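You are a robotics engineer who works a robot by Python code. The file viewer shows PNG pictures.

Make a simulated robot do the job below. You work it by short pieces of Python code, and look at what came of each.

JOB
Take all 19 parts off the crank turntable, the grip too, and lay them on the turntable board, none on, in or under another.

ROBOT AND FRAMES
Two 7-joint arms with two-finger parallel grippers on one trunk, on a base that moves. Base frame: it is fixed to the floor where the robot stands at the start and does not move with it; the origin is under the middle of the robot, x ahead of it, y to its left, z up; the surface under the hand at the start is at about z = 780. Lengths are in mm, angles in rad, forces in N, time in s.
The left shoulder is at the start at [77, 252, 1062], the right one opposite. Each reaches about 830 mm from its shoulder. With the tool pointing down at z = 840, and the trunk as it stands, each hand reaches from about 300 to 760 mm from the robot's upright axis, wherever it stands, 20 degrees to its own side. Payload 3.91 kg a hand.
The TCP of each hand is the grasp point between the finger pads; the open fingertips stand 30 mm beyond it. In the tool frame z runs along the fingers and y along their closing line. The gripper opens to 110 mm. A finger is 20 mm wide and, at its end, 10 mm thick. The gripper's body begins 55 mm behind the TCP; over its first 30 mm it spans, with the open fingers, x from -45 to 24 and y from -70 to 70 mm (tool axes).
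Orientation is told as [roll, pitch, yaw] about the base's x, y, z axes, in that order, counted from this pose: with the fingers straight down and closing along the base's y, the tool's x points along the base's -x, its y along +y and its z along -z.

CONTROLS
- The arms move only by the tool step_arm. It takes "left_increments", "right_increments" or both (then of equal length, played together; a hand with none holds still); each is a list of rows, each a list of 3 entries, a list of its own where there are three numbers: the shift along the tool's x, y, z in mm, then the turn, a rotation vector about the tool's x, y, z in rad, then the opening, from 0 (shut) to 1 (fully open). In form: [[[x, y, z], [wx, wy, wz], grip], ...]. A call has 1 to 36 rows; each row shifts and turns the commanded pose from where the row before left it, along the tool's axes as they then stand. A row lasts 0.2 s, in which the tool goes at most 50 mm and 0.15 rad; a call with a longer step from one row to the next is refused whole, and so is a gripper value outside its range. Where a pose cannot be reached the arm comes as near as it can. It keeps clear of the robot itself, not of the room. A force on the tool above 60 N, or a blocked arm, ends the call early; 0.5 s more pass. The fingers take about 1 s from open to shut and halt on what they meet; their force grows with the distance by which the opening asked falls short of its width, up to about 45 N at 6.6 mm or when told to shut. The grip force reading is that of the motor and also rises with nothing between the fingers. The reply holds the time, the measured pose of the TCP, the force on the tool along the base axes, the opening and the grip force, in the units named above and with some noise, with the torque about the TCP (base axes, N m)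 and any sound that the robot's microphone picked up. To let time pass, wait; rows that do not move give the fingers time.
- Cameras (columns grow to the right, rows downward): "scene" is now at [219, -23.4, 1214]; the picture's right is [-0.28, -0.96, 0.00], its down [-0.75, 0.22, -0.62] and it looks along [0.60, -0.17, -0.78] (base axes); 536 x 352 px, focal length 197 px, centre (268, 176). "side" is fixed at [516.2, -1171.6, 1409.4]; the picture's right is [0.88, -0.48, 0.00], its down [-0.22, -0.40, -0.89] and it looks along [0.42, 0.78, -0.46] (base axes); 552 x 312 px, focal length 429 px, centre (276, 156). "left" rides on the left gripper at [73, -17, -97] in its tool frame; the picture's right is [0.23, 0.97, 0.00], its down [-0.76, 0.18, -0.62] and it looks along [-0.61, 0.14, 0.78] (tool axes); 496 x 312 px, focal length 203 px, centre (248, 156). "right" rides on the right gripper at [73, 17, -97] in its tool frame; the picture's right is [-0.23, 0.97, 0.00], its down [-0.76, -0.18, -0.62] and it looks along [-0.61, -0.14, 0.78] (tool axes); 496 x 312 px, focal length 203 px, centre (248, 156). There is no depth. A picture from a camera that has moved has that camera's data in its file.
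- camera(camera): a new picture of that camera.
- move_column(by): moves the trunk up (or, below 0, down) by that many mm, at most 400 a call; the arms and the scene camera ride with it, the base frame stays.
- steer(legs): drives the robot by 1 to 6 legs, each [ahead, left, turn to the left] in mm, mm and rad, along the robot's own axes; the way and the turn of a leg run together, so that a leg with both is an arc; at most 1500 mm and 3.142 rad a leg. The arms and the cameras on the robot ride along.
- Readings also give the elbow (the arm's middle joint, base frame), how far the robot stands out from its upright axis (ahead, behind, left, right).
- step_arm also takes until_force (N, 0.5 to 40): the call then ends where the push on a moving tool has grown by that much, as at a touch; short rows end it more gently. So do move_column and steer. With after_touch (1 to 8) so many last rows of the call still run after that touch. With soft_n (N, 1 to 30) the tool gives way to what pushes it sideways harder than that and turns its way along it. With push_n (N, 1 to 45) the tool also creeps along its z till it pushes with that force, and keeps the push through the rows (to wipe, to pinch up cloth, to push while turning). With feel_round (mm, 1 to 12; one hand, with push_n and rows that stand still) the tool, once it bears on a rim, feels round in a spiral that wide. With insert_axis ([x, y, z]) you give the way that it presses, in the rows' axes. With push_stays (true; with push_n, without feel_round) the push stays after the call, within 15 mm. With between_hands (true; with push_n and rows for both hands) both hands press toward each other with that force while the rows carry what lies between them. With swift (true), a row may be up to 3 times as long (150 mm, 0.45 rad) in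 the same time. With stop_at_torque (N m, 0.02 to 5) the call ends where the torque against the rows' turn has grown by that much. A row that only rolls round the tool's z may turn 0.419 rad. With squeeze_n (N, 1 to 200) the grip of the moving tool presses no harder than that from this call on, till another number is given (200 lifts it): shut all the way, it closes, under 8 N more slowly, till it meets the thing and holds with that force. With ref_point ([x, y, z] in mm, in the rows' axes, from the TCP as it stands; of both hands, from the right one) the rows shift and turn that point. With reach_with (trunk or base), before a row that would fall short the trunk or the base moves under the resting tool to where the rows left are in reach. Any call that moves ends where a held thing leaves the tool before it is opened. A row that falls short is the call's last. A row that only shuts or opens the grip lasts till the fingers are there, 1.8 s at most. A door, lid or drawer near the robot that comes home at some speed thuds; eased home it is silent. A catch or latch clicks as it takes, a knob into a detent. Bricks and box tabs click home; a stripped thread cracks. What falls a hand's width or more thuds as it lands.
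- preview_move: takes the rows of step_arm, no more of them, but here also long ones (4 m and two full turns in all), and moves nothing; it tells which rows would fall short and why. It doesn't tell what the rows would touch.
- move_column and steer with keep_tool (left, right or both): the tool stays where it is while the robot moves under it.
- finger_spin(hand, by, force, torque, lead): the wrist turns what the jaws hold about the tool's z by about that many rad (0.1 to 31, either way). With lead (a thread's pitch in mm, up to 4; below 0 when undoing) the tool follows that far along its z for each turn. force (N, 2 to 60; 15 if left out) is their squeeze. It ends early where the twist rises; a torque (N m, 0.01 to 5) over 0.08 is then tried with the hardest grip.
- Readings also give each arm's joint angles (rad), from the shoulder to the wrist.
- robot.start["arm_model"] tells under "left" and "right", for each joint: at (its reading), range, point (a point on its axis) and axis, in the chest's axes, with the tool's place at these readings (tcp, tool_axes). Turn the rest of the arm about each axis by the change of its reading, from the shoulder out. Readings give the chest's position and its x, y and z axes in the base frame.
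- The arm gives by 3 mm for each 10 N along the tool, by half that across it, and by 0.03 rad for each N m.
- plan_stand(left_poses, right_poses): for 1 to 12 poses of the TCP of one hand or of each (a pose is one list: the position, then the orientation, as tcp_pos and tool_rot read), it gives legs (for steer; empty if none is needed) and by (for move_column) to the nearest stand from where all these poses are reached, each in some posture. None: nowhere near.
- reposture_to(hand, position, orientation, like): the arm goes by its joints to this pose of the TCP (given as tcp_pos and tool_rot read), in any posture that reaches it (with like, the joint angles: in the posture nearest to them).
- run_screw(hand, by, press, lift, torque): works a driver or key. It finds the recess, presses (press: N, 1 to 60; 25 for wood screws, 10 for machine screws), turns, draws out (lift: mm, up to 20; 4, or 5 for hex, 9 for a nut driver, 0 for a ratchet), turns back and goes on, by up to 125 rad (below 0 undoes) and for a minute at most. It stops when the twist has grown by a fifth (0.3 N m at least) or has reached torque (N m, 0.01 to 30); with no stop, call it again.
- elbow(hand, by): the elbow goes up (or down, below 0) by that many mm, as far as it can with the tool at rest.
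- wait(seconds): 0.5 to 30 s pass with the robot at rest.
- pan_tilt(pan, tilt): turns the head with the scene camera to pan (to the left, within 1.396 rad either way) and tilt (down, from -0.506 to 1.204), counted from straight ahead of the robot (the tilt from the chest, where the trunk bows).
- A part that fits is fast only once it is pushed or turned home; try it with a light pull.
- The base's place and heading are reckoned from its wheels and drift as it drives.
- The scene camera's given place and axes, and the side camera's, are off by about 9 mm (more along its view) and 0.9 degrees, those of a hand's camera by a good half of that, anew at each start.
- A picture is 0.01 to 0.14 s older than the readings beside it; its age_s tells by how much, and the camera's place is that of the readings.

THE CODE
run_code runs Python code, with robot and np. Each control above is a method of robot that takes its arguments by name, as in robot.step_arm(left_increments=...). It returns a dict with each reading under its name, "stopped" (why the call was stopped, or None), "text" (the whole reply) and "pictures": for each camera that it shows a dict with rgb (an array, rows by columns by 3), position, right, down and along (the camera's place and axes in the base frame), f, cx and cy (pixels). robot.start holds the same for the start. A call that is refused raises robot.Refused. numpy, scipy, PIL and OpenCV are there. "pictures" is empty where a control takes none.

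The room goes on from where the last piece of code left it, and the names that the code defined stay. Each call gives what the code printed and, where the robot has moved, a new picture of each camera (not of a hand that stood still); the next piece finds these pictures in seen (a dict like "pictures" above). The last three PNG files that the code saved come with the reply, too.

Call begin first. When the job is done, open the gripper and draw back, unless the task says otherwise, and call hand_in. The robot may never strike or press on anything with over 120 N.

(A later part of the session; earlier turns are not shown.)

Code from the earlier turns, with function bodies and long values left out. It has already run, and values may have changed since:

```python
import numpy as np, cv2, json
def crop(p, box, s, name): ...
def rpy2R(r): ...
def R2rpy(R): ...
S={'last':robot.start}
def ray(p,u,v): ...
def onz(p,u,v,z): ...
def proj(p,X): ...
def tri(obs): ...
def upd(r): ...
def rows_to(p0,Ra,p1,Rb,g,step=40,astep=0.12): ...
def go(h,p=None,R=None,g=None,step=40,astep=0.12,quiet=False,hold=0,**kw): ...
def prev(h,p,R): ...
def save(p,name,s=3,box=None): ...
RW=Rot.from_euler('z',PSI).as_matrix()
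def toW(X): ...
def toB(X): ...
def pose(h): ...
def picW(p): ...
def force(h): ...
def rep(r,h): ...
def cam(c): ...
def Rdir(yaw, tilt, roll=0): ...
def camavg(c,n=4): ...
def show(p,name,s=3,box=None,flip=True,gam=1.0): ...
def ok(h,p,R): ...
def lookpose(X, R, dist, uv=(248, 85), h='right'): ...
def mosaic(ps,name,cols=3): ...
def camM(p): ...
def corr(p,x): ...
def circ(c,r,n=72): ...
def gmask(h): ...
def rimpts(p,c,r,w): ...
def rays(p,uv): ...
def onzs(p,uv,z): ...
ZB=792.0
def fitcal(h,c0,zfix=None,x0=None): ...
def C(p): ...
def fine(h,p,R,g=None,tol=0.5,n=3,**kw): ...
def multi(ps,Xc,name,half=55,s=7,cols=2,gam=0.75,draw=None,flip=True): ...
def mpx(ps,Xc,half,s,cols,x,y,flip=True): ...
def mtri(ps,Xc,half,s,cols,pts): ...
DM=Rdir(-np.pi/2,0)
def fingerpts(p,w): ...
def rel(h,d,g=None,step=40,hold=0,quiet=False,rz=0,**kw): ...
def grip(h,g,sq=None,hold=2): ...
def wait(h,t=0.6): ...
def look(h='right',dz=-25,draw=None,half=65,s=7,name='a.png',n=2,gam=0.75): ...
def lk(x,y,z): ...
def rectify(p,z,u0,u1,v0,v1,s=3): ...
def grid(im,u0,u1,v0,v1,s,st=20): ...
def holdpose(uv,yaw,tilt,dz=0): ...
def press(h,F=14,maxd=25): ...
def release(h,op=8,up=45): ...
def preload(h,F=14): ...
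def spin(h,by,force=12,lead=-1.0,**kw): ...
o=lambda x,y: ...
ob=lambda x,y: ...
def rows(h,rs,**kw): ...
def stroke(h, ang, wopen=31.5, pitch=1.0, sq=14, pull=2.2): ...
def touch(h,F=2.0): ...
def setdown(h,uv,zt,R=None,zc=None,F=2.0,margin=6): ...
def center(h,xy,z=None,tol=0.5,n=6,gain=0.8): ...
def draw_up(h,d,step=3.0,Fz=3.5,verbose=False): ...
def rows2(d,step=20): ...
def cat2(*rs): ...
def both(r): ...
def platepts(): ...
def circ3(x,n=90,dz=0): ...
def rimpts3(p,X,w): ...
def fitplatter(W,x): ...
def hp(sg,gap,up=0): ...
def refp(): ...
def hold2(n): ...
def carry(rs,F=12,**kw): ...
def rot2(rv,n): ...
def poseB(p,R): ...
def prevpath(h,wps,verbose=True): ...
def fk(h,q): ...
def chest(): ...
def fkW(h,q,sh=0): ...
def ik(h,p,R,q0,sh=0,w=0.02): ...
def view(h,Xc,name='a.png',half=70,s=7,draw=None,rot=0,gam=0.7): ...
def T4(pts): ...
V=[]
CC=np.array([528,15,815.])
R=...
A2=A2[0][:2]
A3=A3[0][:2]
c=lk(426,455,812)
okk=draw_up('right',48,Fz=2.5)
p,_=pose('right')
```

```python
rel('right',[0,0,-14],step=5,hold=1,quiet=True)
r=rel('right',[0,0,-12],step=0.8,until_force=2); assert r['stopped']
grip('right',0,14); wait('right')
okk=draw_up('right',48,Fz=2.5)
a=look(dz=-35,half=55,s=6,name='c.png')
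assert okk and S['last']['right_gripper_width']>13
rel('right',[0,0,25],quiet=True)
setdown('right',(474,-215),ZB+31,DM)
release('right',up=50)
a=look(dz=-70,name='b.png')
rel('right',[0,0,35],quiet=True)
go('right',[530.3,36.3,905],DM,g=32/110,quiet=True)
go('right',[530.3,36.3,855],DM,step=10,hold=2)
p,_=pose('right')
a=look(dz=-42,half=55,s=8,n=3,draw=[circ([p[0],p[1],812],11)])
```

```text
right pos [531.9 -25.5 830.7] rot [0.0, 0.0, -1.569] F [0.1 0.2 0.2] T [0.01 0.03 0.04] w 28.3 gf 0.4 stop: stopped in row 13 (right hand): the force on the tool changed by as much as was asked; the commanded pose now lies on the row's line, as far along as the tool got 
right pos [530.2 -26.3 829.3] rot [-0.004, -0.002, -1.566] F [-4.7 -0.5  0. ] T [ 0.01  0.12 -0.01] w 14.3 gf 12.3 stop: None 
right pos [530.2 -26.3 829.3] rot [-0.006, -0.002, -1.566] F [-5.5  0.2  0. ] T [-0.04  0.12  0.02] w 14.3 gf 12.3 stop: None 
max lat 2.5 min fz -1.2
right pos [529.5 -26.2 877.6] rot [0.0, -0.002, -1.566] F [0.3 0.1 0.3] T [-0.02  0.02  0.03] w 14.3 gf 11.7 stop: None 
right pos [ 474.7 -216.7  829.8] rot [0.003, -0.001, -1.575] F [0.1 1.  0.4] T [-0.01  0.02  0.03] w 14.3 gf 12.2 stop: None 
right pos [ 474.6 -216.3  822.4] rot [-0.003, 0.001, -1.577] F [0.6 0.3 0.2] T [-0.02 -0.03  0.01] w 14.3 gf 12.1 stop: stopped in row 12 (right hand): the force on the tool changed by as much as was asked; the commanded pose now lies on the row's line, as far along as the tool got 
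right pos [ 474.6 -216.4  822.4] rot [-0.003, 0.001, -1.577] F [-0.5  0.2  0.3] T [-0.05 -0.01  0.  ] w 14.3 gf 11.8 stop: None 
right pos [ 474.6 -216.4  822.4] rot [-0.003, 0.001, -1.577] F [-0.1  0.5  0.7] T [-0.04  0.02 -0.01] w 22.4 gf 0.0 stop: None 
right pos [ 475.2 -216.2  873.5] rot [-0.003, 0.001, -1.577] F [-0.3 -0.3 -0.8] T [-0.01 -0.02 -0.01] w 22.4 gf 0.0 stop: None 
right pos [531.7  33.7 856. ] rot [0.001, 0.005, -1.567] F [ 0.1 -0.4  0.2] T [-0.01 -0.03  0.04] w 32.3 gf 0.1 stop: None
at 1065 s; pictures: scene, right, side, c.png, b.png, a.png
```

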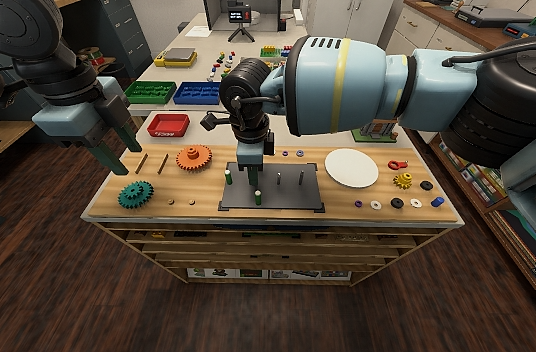

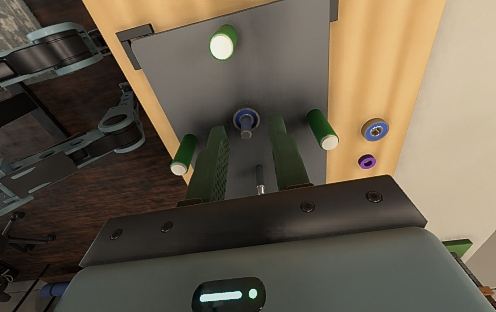

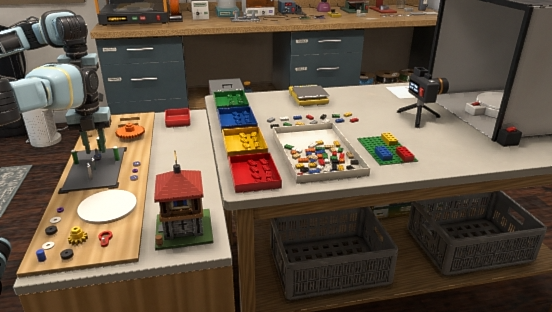

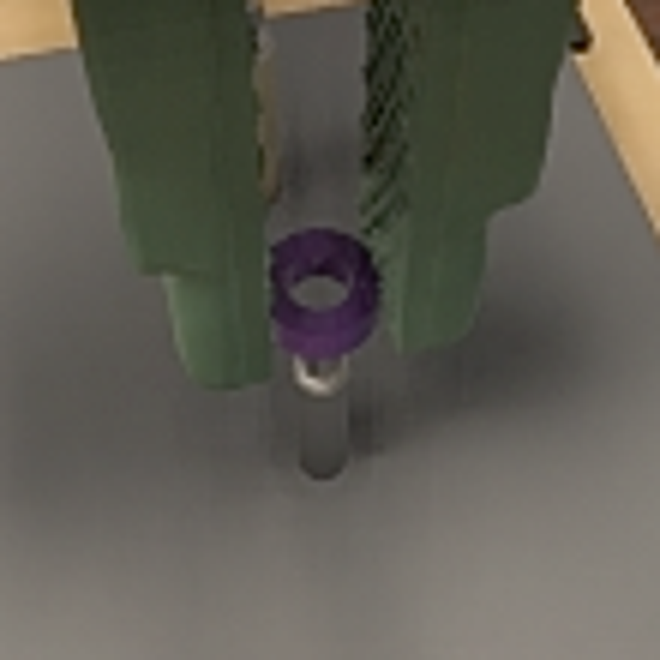

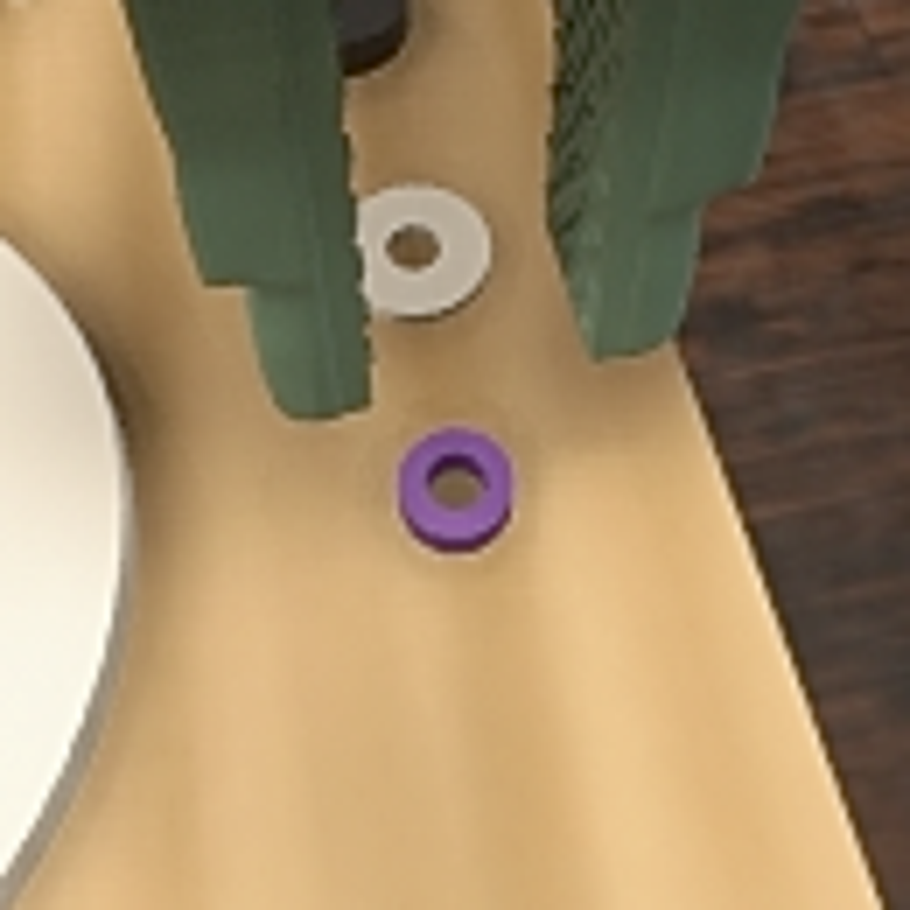

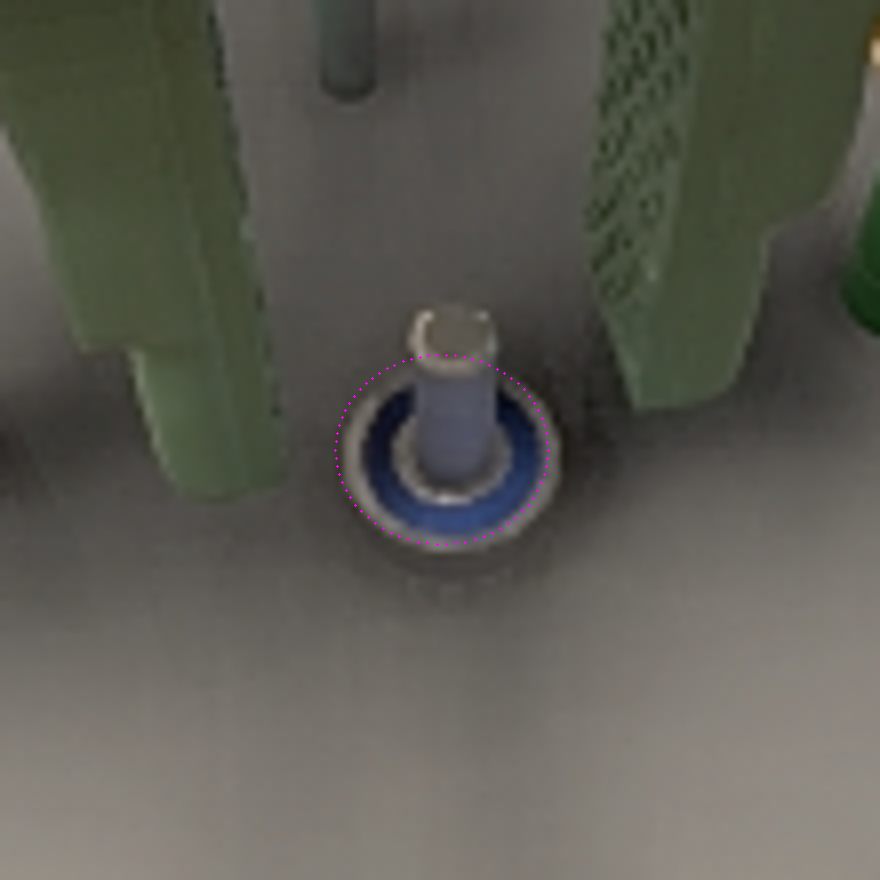

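```python
c=lk(452,456,812); print(c)
center('right',c[:2]+[-0.4,0],843,tol=0.8)
r=rel('right',[0,0,835.5-pose('right')[0][2]],step=2,until_force=4,hold=1)
grip('right',0,15); wait('right')
okk=draw_up('right',42,Fz=2.5)
a=look(dz=-35,half=55,s=6,name='c.png')
assert okk and S['last']['right_gripper_width']>19
rel('right',[0,0,28],quiet=True)
setdown('right',(474,-172),ZB+31,DM)
release('right',up=50)
a=look(dz=-70,name='b.png')
rel('right',[0,0,35],quiet=True)
go('right',[*c[:2],905],DM,g=26/110,quiet=True)
go('right',[*c[:2],850],DM,step=10,hold=2)
p,_=pose('right')
a=look(dz=-42,half=55,s=8,n=3,draw=[circ([p[0],p[1],804.8],8)])
```

```text
[530.98  35.06 812.  ]
right pos [531.1  34.8 843.2] rot [0.001, 0.005, -1.565] F [-0.3  0.  -0.3] T [-0.02 -0.02 -0.01] w 32.3 gf 0.0 stop: None 
right pos [531.9  35.3 836.9] rot [-0.001, 0.005, -1.567] F [-0.3 -0.6 -0.2] T [-0.02 -0.01 -0.01] w 32.3 gf 0.0 stop: None 
right pos [531.4  35.4 836.8] rot [-0.005, 0.005, -1.573] F [-3.  -0.5  0.6] T [ 0.02  0.09 -0.04] w 21.1 gf 12.9 stop: None 
right pos [531.4  35.4 836.8] rot [-0.005, 0.005, -1.573] F [-3.7 -0.6  0. ] T [0.   0.02 0.  ] w 21.1 gf 13.5 stop: None 
max lat 2.4 min fz -1.2
right pos [529.6  35.6 880.7] rot [-0.001, 0.006, -1.574] F [-0.7  0.3 -0.1] T [ 0.03 -0.04 -0.01] w 21.0 gf 12.5 stop: None 
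right pos [ 474.4 -171.6  826.4] rot [0.0, -0.003, -1.572] F [ 0.1 -0.7 -1.3] T [ 0.    0.06 -0.05] w 21.0 gf 12.8 stop: None 
right pos [ 474.5 -172.6  821.9] rot [0.0, -0.003, -1.572] F [-0.8  0.4  0.2] T [0.01 0.01 0.  ] w 21.0 gf 12.8 stop: stopped in row 9 (right hand): the force on the tool changed by as much as was asked; the commanded pose now lies on the row's line, as far along as the tool got 
right pos [ 474.5 -172.6  821.9] rot [0.0, -0.003, -1.572] F [ 0.2 -0.3  0.7] T [-0.02 -0.03 -0.01] w 21.1 gf 13.1 stop: None 
right pos [ 474.5 -172.6  821.9] rot [0.0, -0.003, -1.572] F [ 0.9 -0.2 -0.9] T [-0.05 -0.02  0.03] w 29.1 gf 0.0 stop: None 
right pos [ 475.2 -172.   872.5] rot [0.002, -0.003, -1.572] F [ 0.6  0.7 -0.5] T [0.01 0.02 0.  ] w 29.2 gf 0.0 stop: None 
right pos [530.1  35.4 849.8] rot [0.001, 0.001, -1.564] F [-0.2 -0.3  0. ] T [-0.01 -0.02  0.01] w 26.1 gf 0.0 stop: None
at 1098 s; pictures: scene, right, side, c.png, b.png, a.png
```

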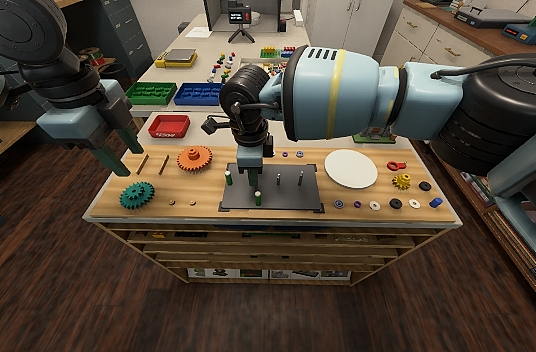

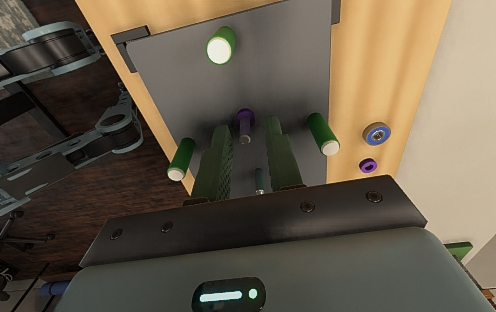

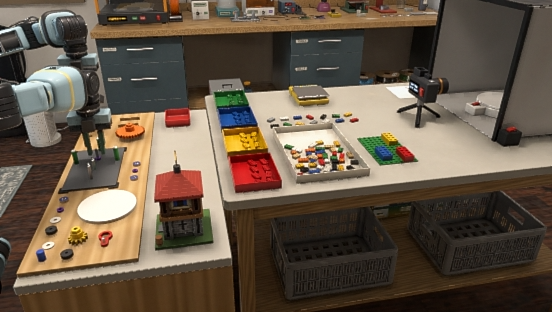

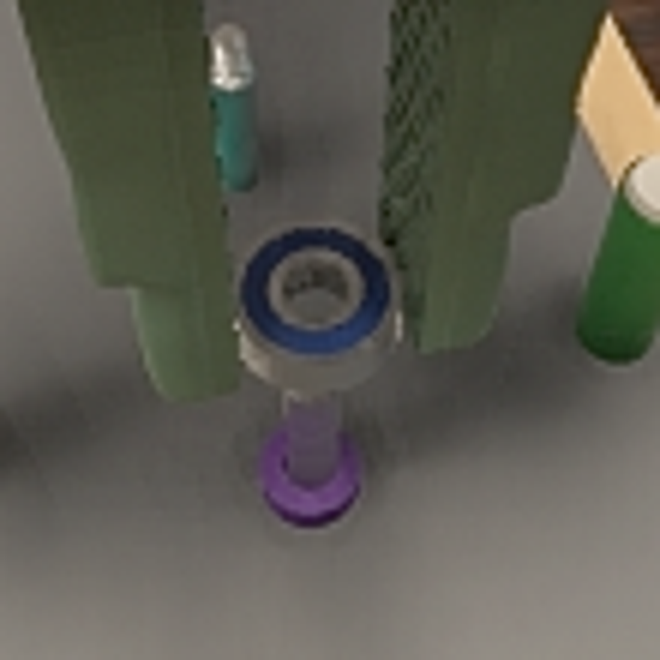

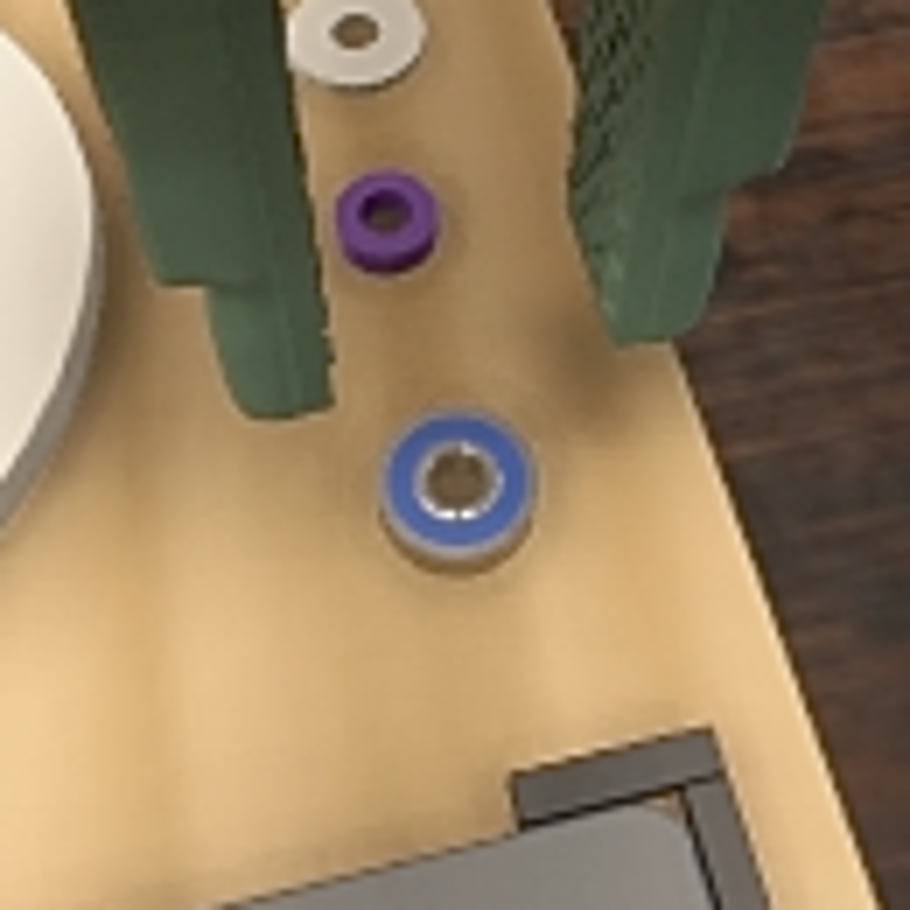

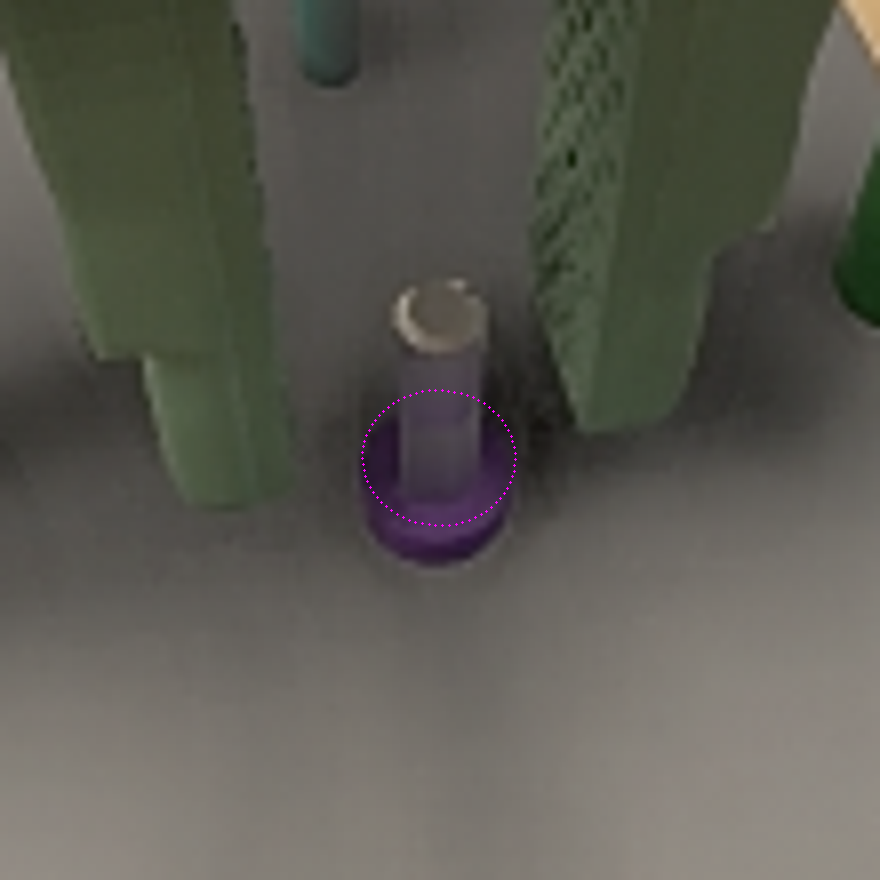

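```python
rel('right',[0,1,-12],step=5,hold=1,quiet=True)
r=rel('right',[0,0,-12],step=0.8,until_force=2); assert r['stopped']
grip('right',0,14); wait('right')
okk=draw_up('right',44,Fz=2.5)
a=look(dz=-35,half=55,s=6,name='c.png')
assert okk and S['last']['right_gripper_width']>13
rel('right',[0,0,25],quiet=True)
setdown('right',(646,35),ZB+31,DM)
release('right',up=50)
a=look(dz=-70,name='b.png')
rel('right',[0,0,45],quiet=True)
go('right',[530,-60,930],DM,g=40/110,quiet=True)
print(S['last']['right_joint angles'])
p,R=holdpose((530,-32),np.pi/2,0.65,0)
prevpath('right',[([530,-70,930],Rdir(-3.1,0)),([530,-70,930],Rdir(np.pi/2,0)),(p+[0,0,80],R),(p,R)])
```

```text
right pos [531.5  35.  830.1] rot [0.001, 0.001, -1.564] F [0.1 0.  0. ] T [0.01 0.   0.02] w 26.0 gf 0.1 stop: stopped in row 14 (right hand): the force on the tool changed by as much as was asked; the commanded pose now lies on the row's line, as far along as the tool got 
right pos [530.9  34.9 829. ] rot [-0.006, 0.002, -1.563] F [-5.3 -1.3 -0.2] T [-0.03  0.11  0.03] w 15.4 gf 12.1 stop: None 
right pos [530.9  34.9 829. ] rot [-0.006, 0.002, -1.563] F [-4.2 -0.8  0.4] T [-0.    0.07  0.02] w 15.4 gf 11.1 stop: None 
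max lat 4.6 min fz -0.9
right pos [529.5  34.2 874.4] rot [-0.003, 0.004, -1.566] F [-0.1  0.4  0. ] T [-0.01  0.01  0.02] w 15.4 gf 11.7 stop: None 
NO [646, 35, np.float64(899.8999999999999)] right hand would fall short: row 3 (row 3: the arm would meet the robot's body; short by 5.0 mm and 0.0 rad; no clear posture reaches the last pose from here; it does with the base 100.0 mm ahead and 
Traceback (most recent call last):
  File "code105", line 9, in <module>
    setdown('right',(646,35),ZB+31,DM)
    ~~~~~~~^^^^^^^^^^^^^^^^^^^^^^^^^^^
  File "code39", line 11, in setdown
    assert ok(h,[*uv,zc],R)
           ~~^^^^^^^^^^^^^^
AssertionError
at 1120 s; pictures: scene, right, side, c.png
```

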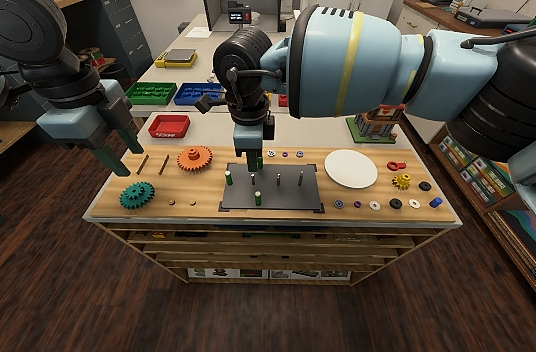

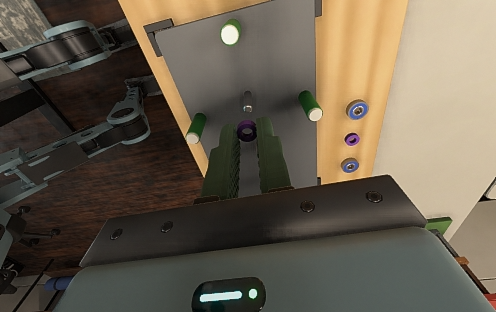

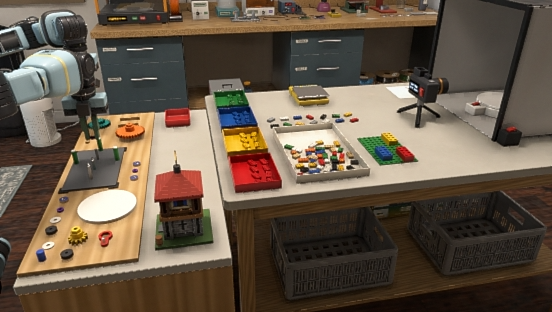

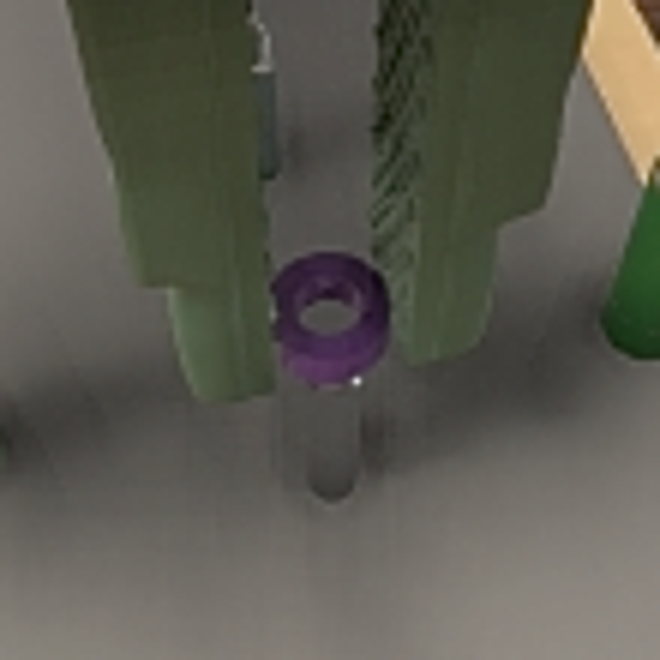

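```python
setdown('right',(646,-134),ZB+31,DM)
release('right',up=50)
a=look(dz=-70,name='b.png')
rel('right',[0,0,50],quiet=True)
go('right',[530,-80,930],DM,g=40/110,quiet=True)
print(S['last']['right_joint angles'])
p,R=holdpose((530,-32),np.pi/2,0.65,0)
prevpath('right',[([530,-80,930],Rdir(-3.1,0)),([530,-80,930],Rdir(np.pi/2,0)),(p+[0,0,80],R),(p,R)])
prevpath('right',[([530,-80,930],Rdir(0,0)),([530,-80,930],Rdir(1.0,0.4)),(p+[0,0,80],R),(p,R)])
```

```text
right pos [ 646.8 -133.7  830.4] rot [0.005, 0.005, -1.564] F [ 0.   0.6 -0.1] T [ 0.    0.   -0.04] w 15.4 gf 11.1 stop: None 
right pos [ 647.1 -133.1  823. ] rot [0.005, 0.006, -1.564] F [-0.3  0.6  0.9] T [-0.01 -0.01 -0.01] w 15.4 gf 11.4 stop: stopped in row 13 (right hand): the force on the tool changed by as much as was asked; the commanded pose now lies on the row's line, as far along as the tool got 
right pos [ 647.1 -133.1  823. ] rot [0.005, 0.006, -1.564] F [-0.6 -0.6  0.4] T [-0.02 -0.03 -0.03] w 15.4 gf 11.3 stop: None 
right pos [ 647.1 -133.1  823. ] rot [0.005, 0.006, -1.564] F [ 0.2 -0.1 -0.1] T [-0.   -0.03  0.04] w 23.0 gf 0.1 stop: None 
right pos [ 647.5 -132.6  870.4] rot [0.005, 0.006, -1.564] F [-0.9 -0.2  0.1] T [-0.02 -0.04  0.03] w 23.0 gf 0.0 stop: None 
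[2.313, 0.386, -1.672, 1.592, -1.401, 1.538, -0.387]
right [4, 8, 10, 11] every row is in reach
right [4, 7, 9, 10] right hand would fall short: row 8, 9, 10 (row 8: joint 7 at its end (1 is at the shoulder); short by 14.0 mm and 0.192 rad; another posture of the arm reaches the last pose; with reach_with the robot looks for a place from which the rows are in reach)
at 1132 s; pictures: scene, right, side, b.png
```

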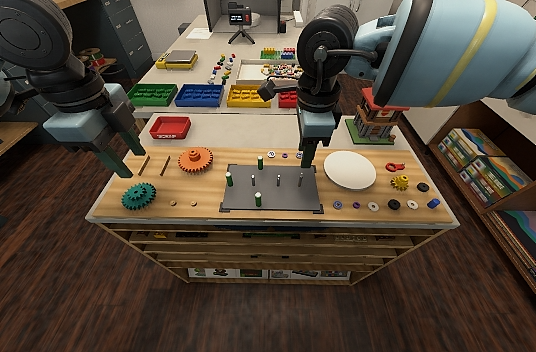

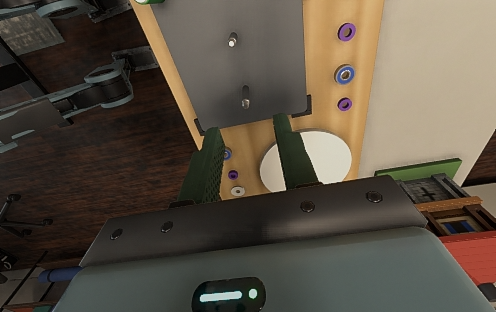

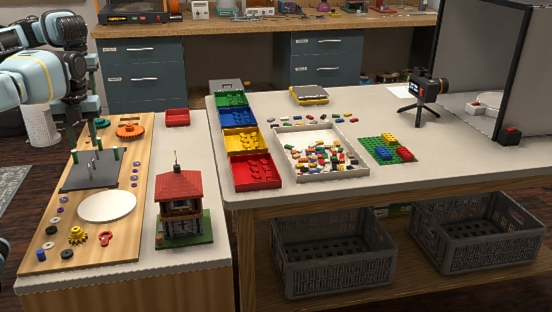

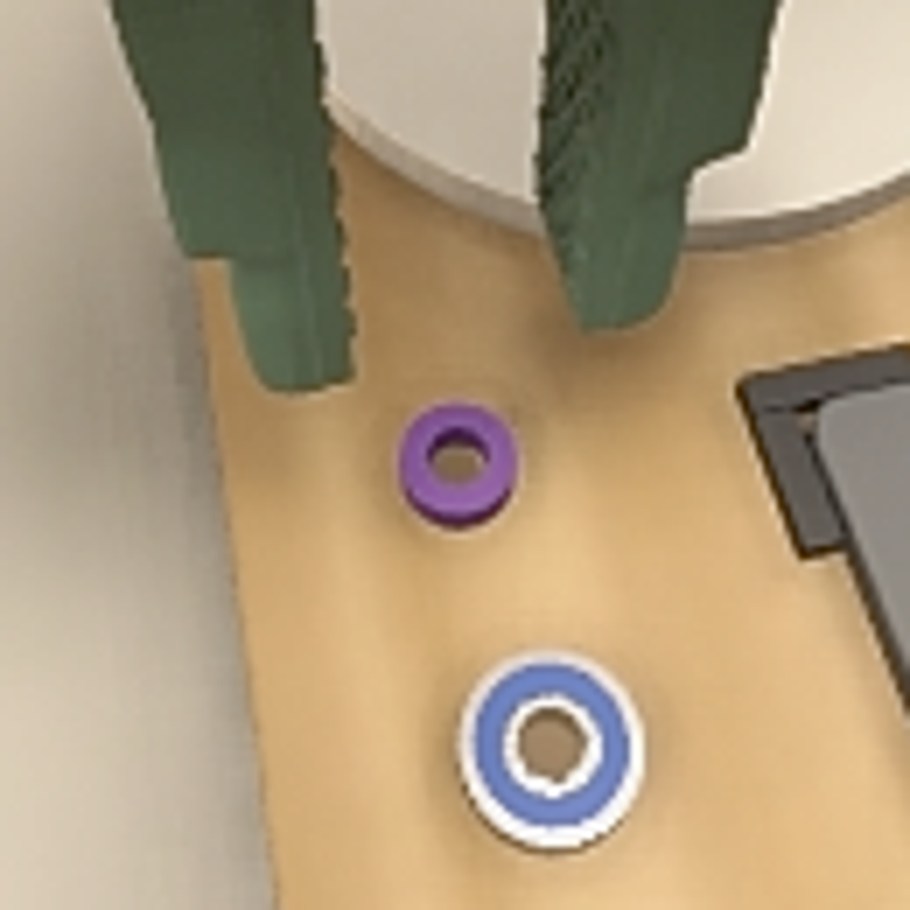

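```python
import inspect
for h in ('left','right'):
    p,R=pose(h); print(h,np.round(p,1)); print(np.round(R,2))
r=robot.camera(camera='scene'); r2=robot.camera(camera='side')
from PIL import Image
Image.fromarray(r['pictures']['scene']['rgb']).resize((1608,1056),Image.LANCZOS).save('sc.png')
Image.fromarray(r2['pictures']['side']['rgb']).resize((1656,936),Image.LANCZOS).save('sd.png')
```

```text
left [481.3 258.9 959. ]
[[ 0.    1.   -0.01]
 [ 1.   -0.   -0.  ]
 [-0.   -0.01 -1.  ]]
right [531.8 -78.9 930.3]
[[-0.  1.  0.]
 [ 1.  0.  0.]
 [-0.  0. -1.]]
at 1132 s; pictures: sc.png, sd.png
```

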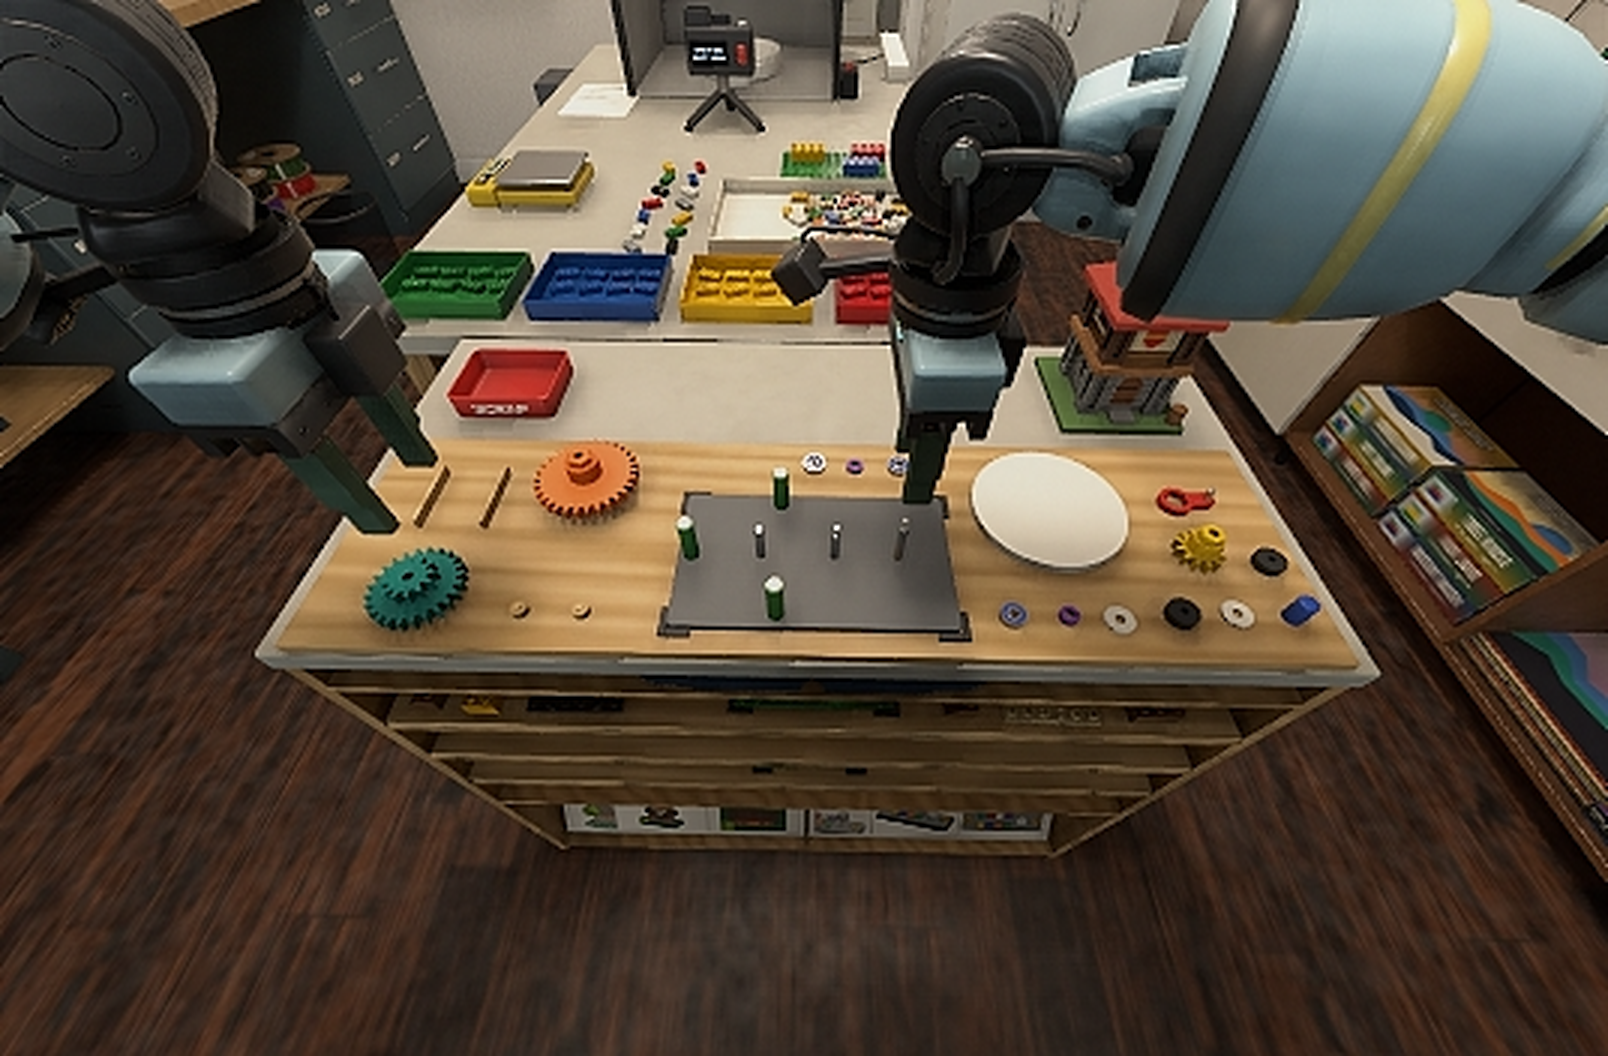

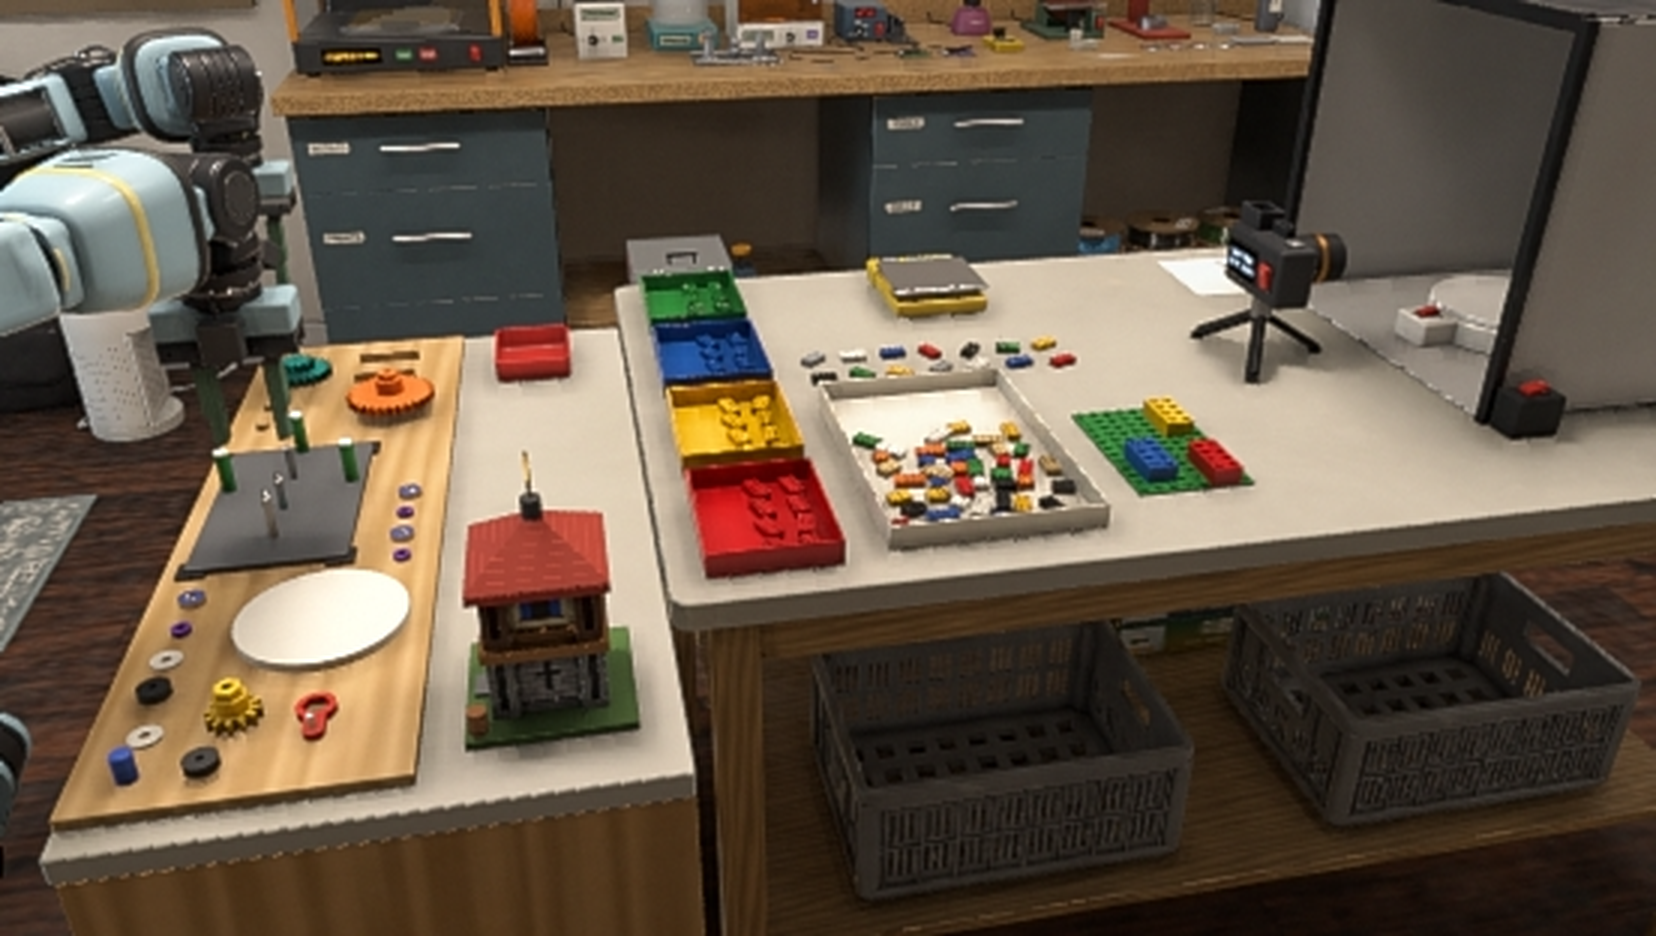

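```python
pH,RH=holdpose((530,-32),np.pi/2,0.65,0)
print(np.round(pH,1)); print(np.round(RH,2))
P0=np.array([530,-80,930.])
print(prevpath('right',[(P0,Rdir(-3.1,0)),(P0,Rdir(np.pi/2,0)),(pH+[0,0,80],RH),(pH+[0,0,14],RH)]))
```

```text
[530.  -42.2 829.9]
[[-0.   -1.    0.  ]
 [-0.8   0.    0.61]
 [-0.61  0.   -0.8 ]]
right [4, 8, 10, 11] every row is in reach
True
at 1132 s; pictures: scene, side
```

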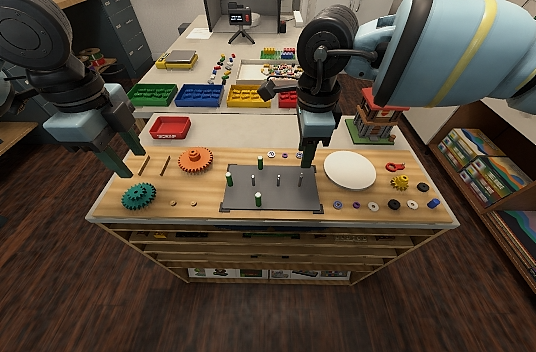

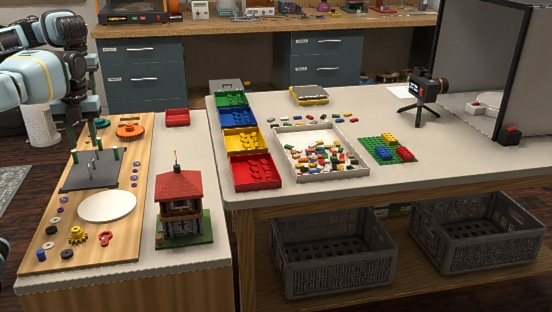

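```python
go('right',P0,Rdir(-3.1,0),quiet=True)
go('right',P0,Rdir(np.pi/2,0),quiet=True)
go('right',pH+[0,0,80],RH,quiet=True)
go('right',pH+[0,0,30],RH,step=15,hold=1)
print(S['last']['right_gripper_width'])
```

```text
right pos [530.1 -42.9 858.9] rot [0.002, -0.648, 1.573] F [-0.1 -0.   0.3] T [ 0.    0.03 -0.04] w 40.3 gf 0.0 stop: None 
40.3
at 1141 s; pictures: scene, right, side
```

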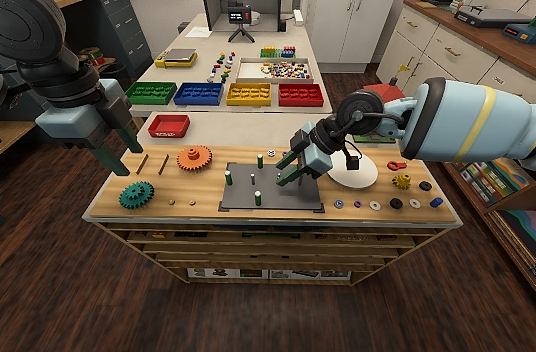

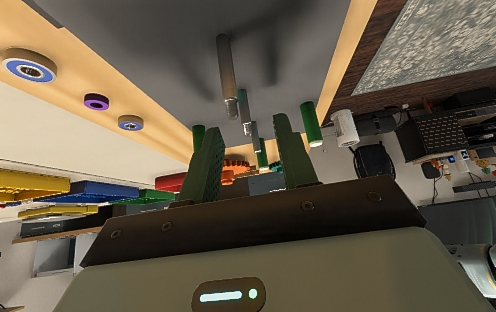

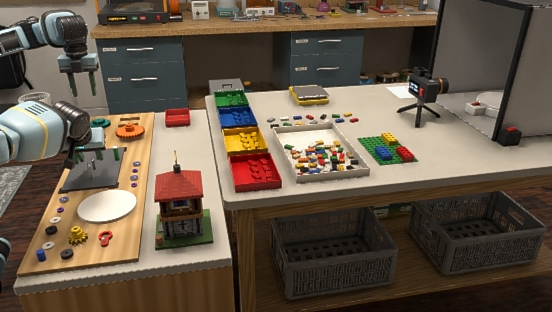

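```python
PF=np.array([472.3,21]);PB=np.array([587.5,20.6]);PL=np.array([528.7,94.5])
print(prevpath('left',[(np.array([*PF,920.]),DM),(np.array([*PF,850.]),DM)]))
go('right',pH+[0,0,12],RH,step=10,hold=1)
go('left',[PF[0],PF[1]+40,930],DM,g=36/110,quiet=True)
go('left',[*PF,890],DM,step=15,hold=2)
center('left',PF,885)
look('left',dz=843-885,draw=[circ([*PF,843],8)],half=40,s=11)
```

```text
left [3, 4] every row is in reach
True
right pos [529.6 -41.6 841.4] rot [-0.002, -0.644, 1.571] F [ 0.5 -0.5  0. ] T [ 0.    0.03 -0.02] w 40.3 gf 0.0 stop: None 
left pos [472.6  20.5 891.2] rot [-0.002, 0.002, -1.573] F [ 0.2 -0.1 -0.3] T [ 0.02 -0.04 -0.01] w 36.5 gf 0.2 stop: None 
left pos [472.2  21.1 884.9] rot [-0.002, 0.0, -1.573] F [-0.2  0.6 -0.2] T [-0.04  0.02  0.02] w 36.5 gf 0.1 stop: None
at 1147 s; pictures: scene, right, left, side, a.png
```

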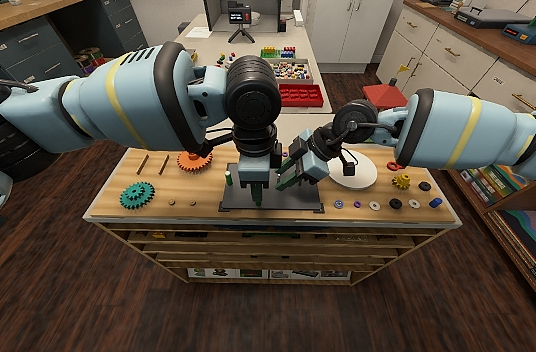

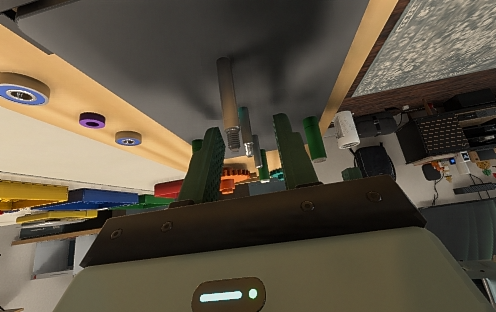

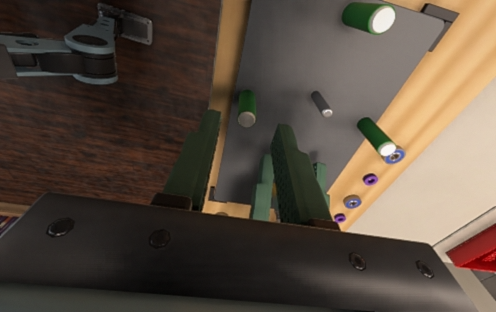

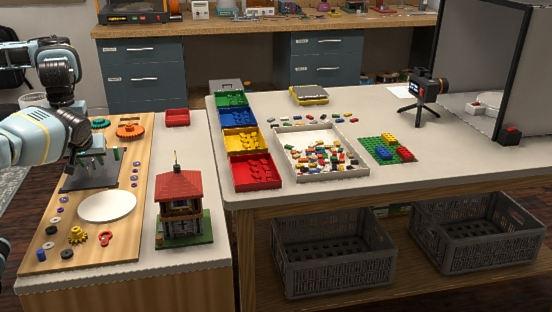

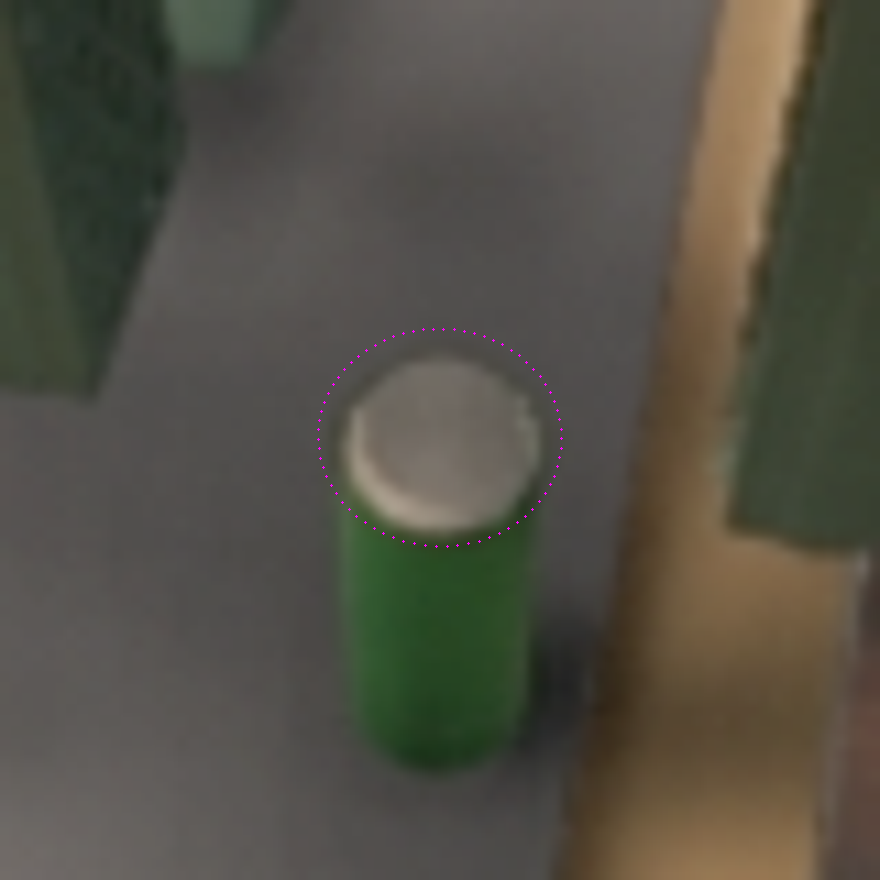

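```python
r=go('left',[*PF,852],DM,step=6,hold=2,until_force=4)
center('left',PF,852)
press('right',14)
```

```text
left pos [472.   21.7 852.9] rot [0.007, 0.002, -1.571] F [-0.4  0.5 -0.7] T [ 0.    0.02 -0.01] w 36.5 gf 0.1 stop: None 
left pos [471.9  21.2 851.7] rot [0.007, 0.002, -1.571] F [0.9 0.4 0.3] T [-0.    0.01  0.  ] w 36.5 gf 0.1 stop: None 
right pos [528.9 -43.4 830.5] rot [-0.001, -0.646, 1.571] F [ 0.2 -0.   0.6] T [-0.03  0.    0.  ] w 40.2 gf 0.1 stop: stopped in row 9 (right hand): the force on the tool changed by as much as was asked; the commanded pose now lies on the row's line, as far along as the tool got 
right pos [531.3 -42.1 829.5] rot [-0.003, -0.656, 1.573] F [ 0.7 -0.6 13.2] T [0.13 0.13 0.04] w 40.2 gf 0.1 stop: None
at 1162 s; pictures: scene, right, left, side
```

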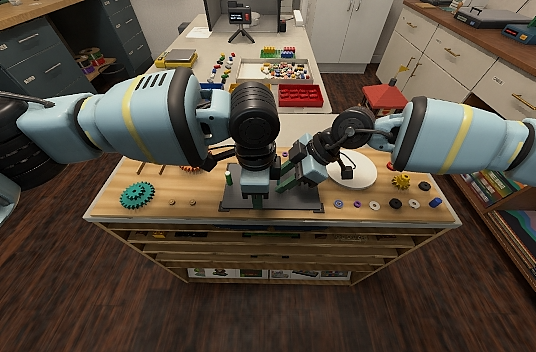

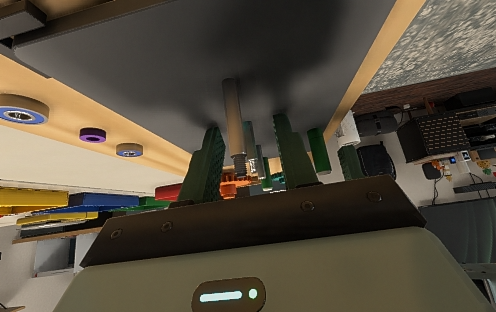

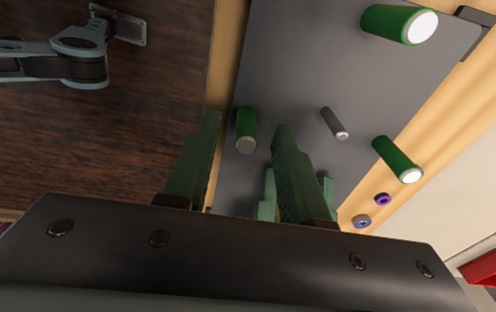

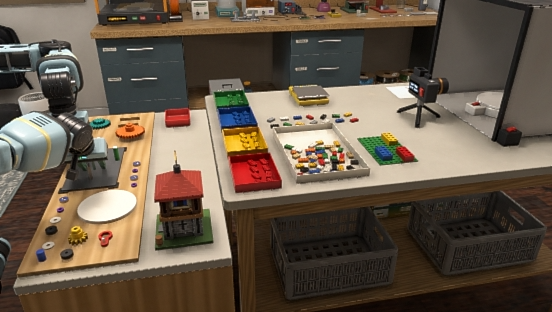

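```python
preload('right',19)
grip('left',0.,25)
wait('left',0.5)
def pulltest(h,maxF=11,dz=0.8,n=10):
    z0=pose(h)[0][2]
    for i in range(n):
        r=rel(h,[0,0,dz],step=1,hold=3,quiet=True)
        f=RW.T@np.array(S['last'][h+'_mean force'])
        o='right' if h=='left' else 'left'
        snd=[l for l in r['text'].split('\n') if 'heard' in l]
        print(i,round(pose(h)[0][2]-z0,1),f.round(1),'other',force(o).round(1),'w',S['last'][h+'_gripper_width'],snd,r['stopped'])
        if f[2]<-maxF or r['stopped']: break
pulltest('left',maxF=9,n=7)
```

```text
right pos [530.  -41.8 830.1] rot [-0.002, -0.658, 1.573] F [-1.4 -2.1 19.5] T [0.12 0.19 0.01] w 40.2 gf 0.0 stop: None 
left pos [471.3  21.6 851.4] rot [0.007, 0.002, -1.574] F [-2.   0.2  0.8] T [-0.    0.12  0.01] w 12.5 gf 22.0 stop: None 
left pos [471.3  21.6 851.4] rot [0.007, 0.002, -1.574] F [-2.4  0.1  2.4] T [0.05 0.1  0.01] w 12.5 gf 21.3 stop: None 
0 0.0 [-2.2  0.7  1.5] other [-1.  -1.3 18.6] w 12.5 [] None
1 0.0 [-2.5  0.5  0.1] other [-1.4 -1.9 18.6] w 12.5 [] None
2 0.0 [-2.5  0.  -2.2] other [-1.4 -2.5 17.6] w 12.5 [] None
3 0.0 [-2.2 -0.1 -4.5] other [-1.7 -1.4 18.7] w 12.5 [] None
4 0.0 [-2.7 -0.3 -4.3] other [-1.1 -1.2 18.7] w 12.5 [] None
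5 5.0 [-2.3  0.1 -1.7] other [-1.7 -2.6 18.4] w 12.5 ['heard: pop'] None
6 5.1 [-2.5 -0.  -0.1] other [-0.9 -2.2 18.1] w 12.5 [] None
at 1175 s; pictures: scene, left, side
```

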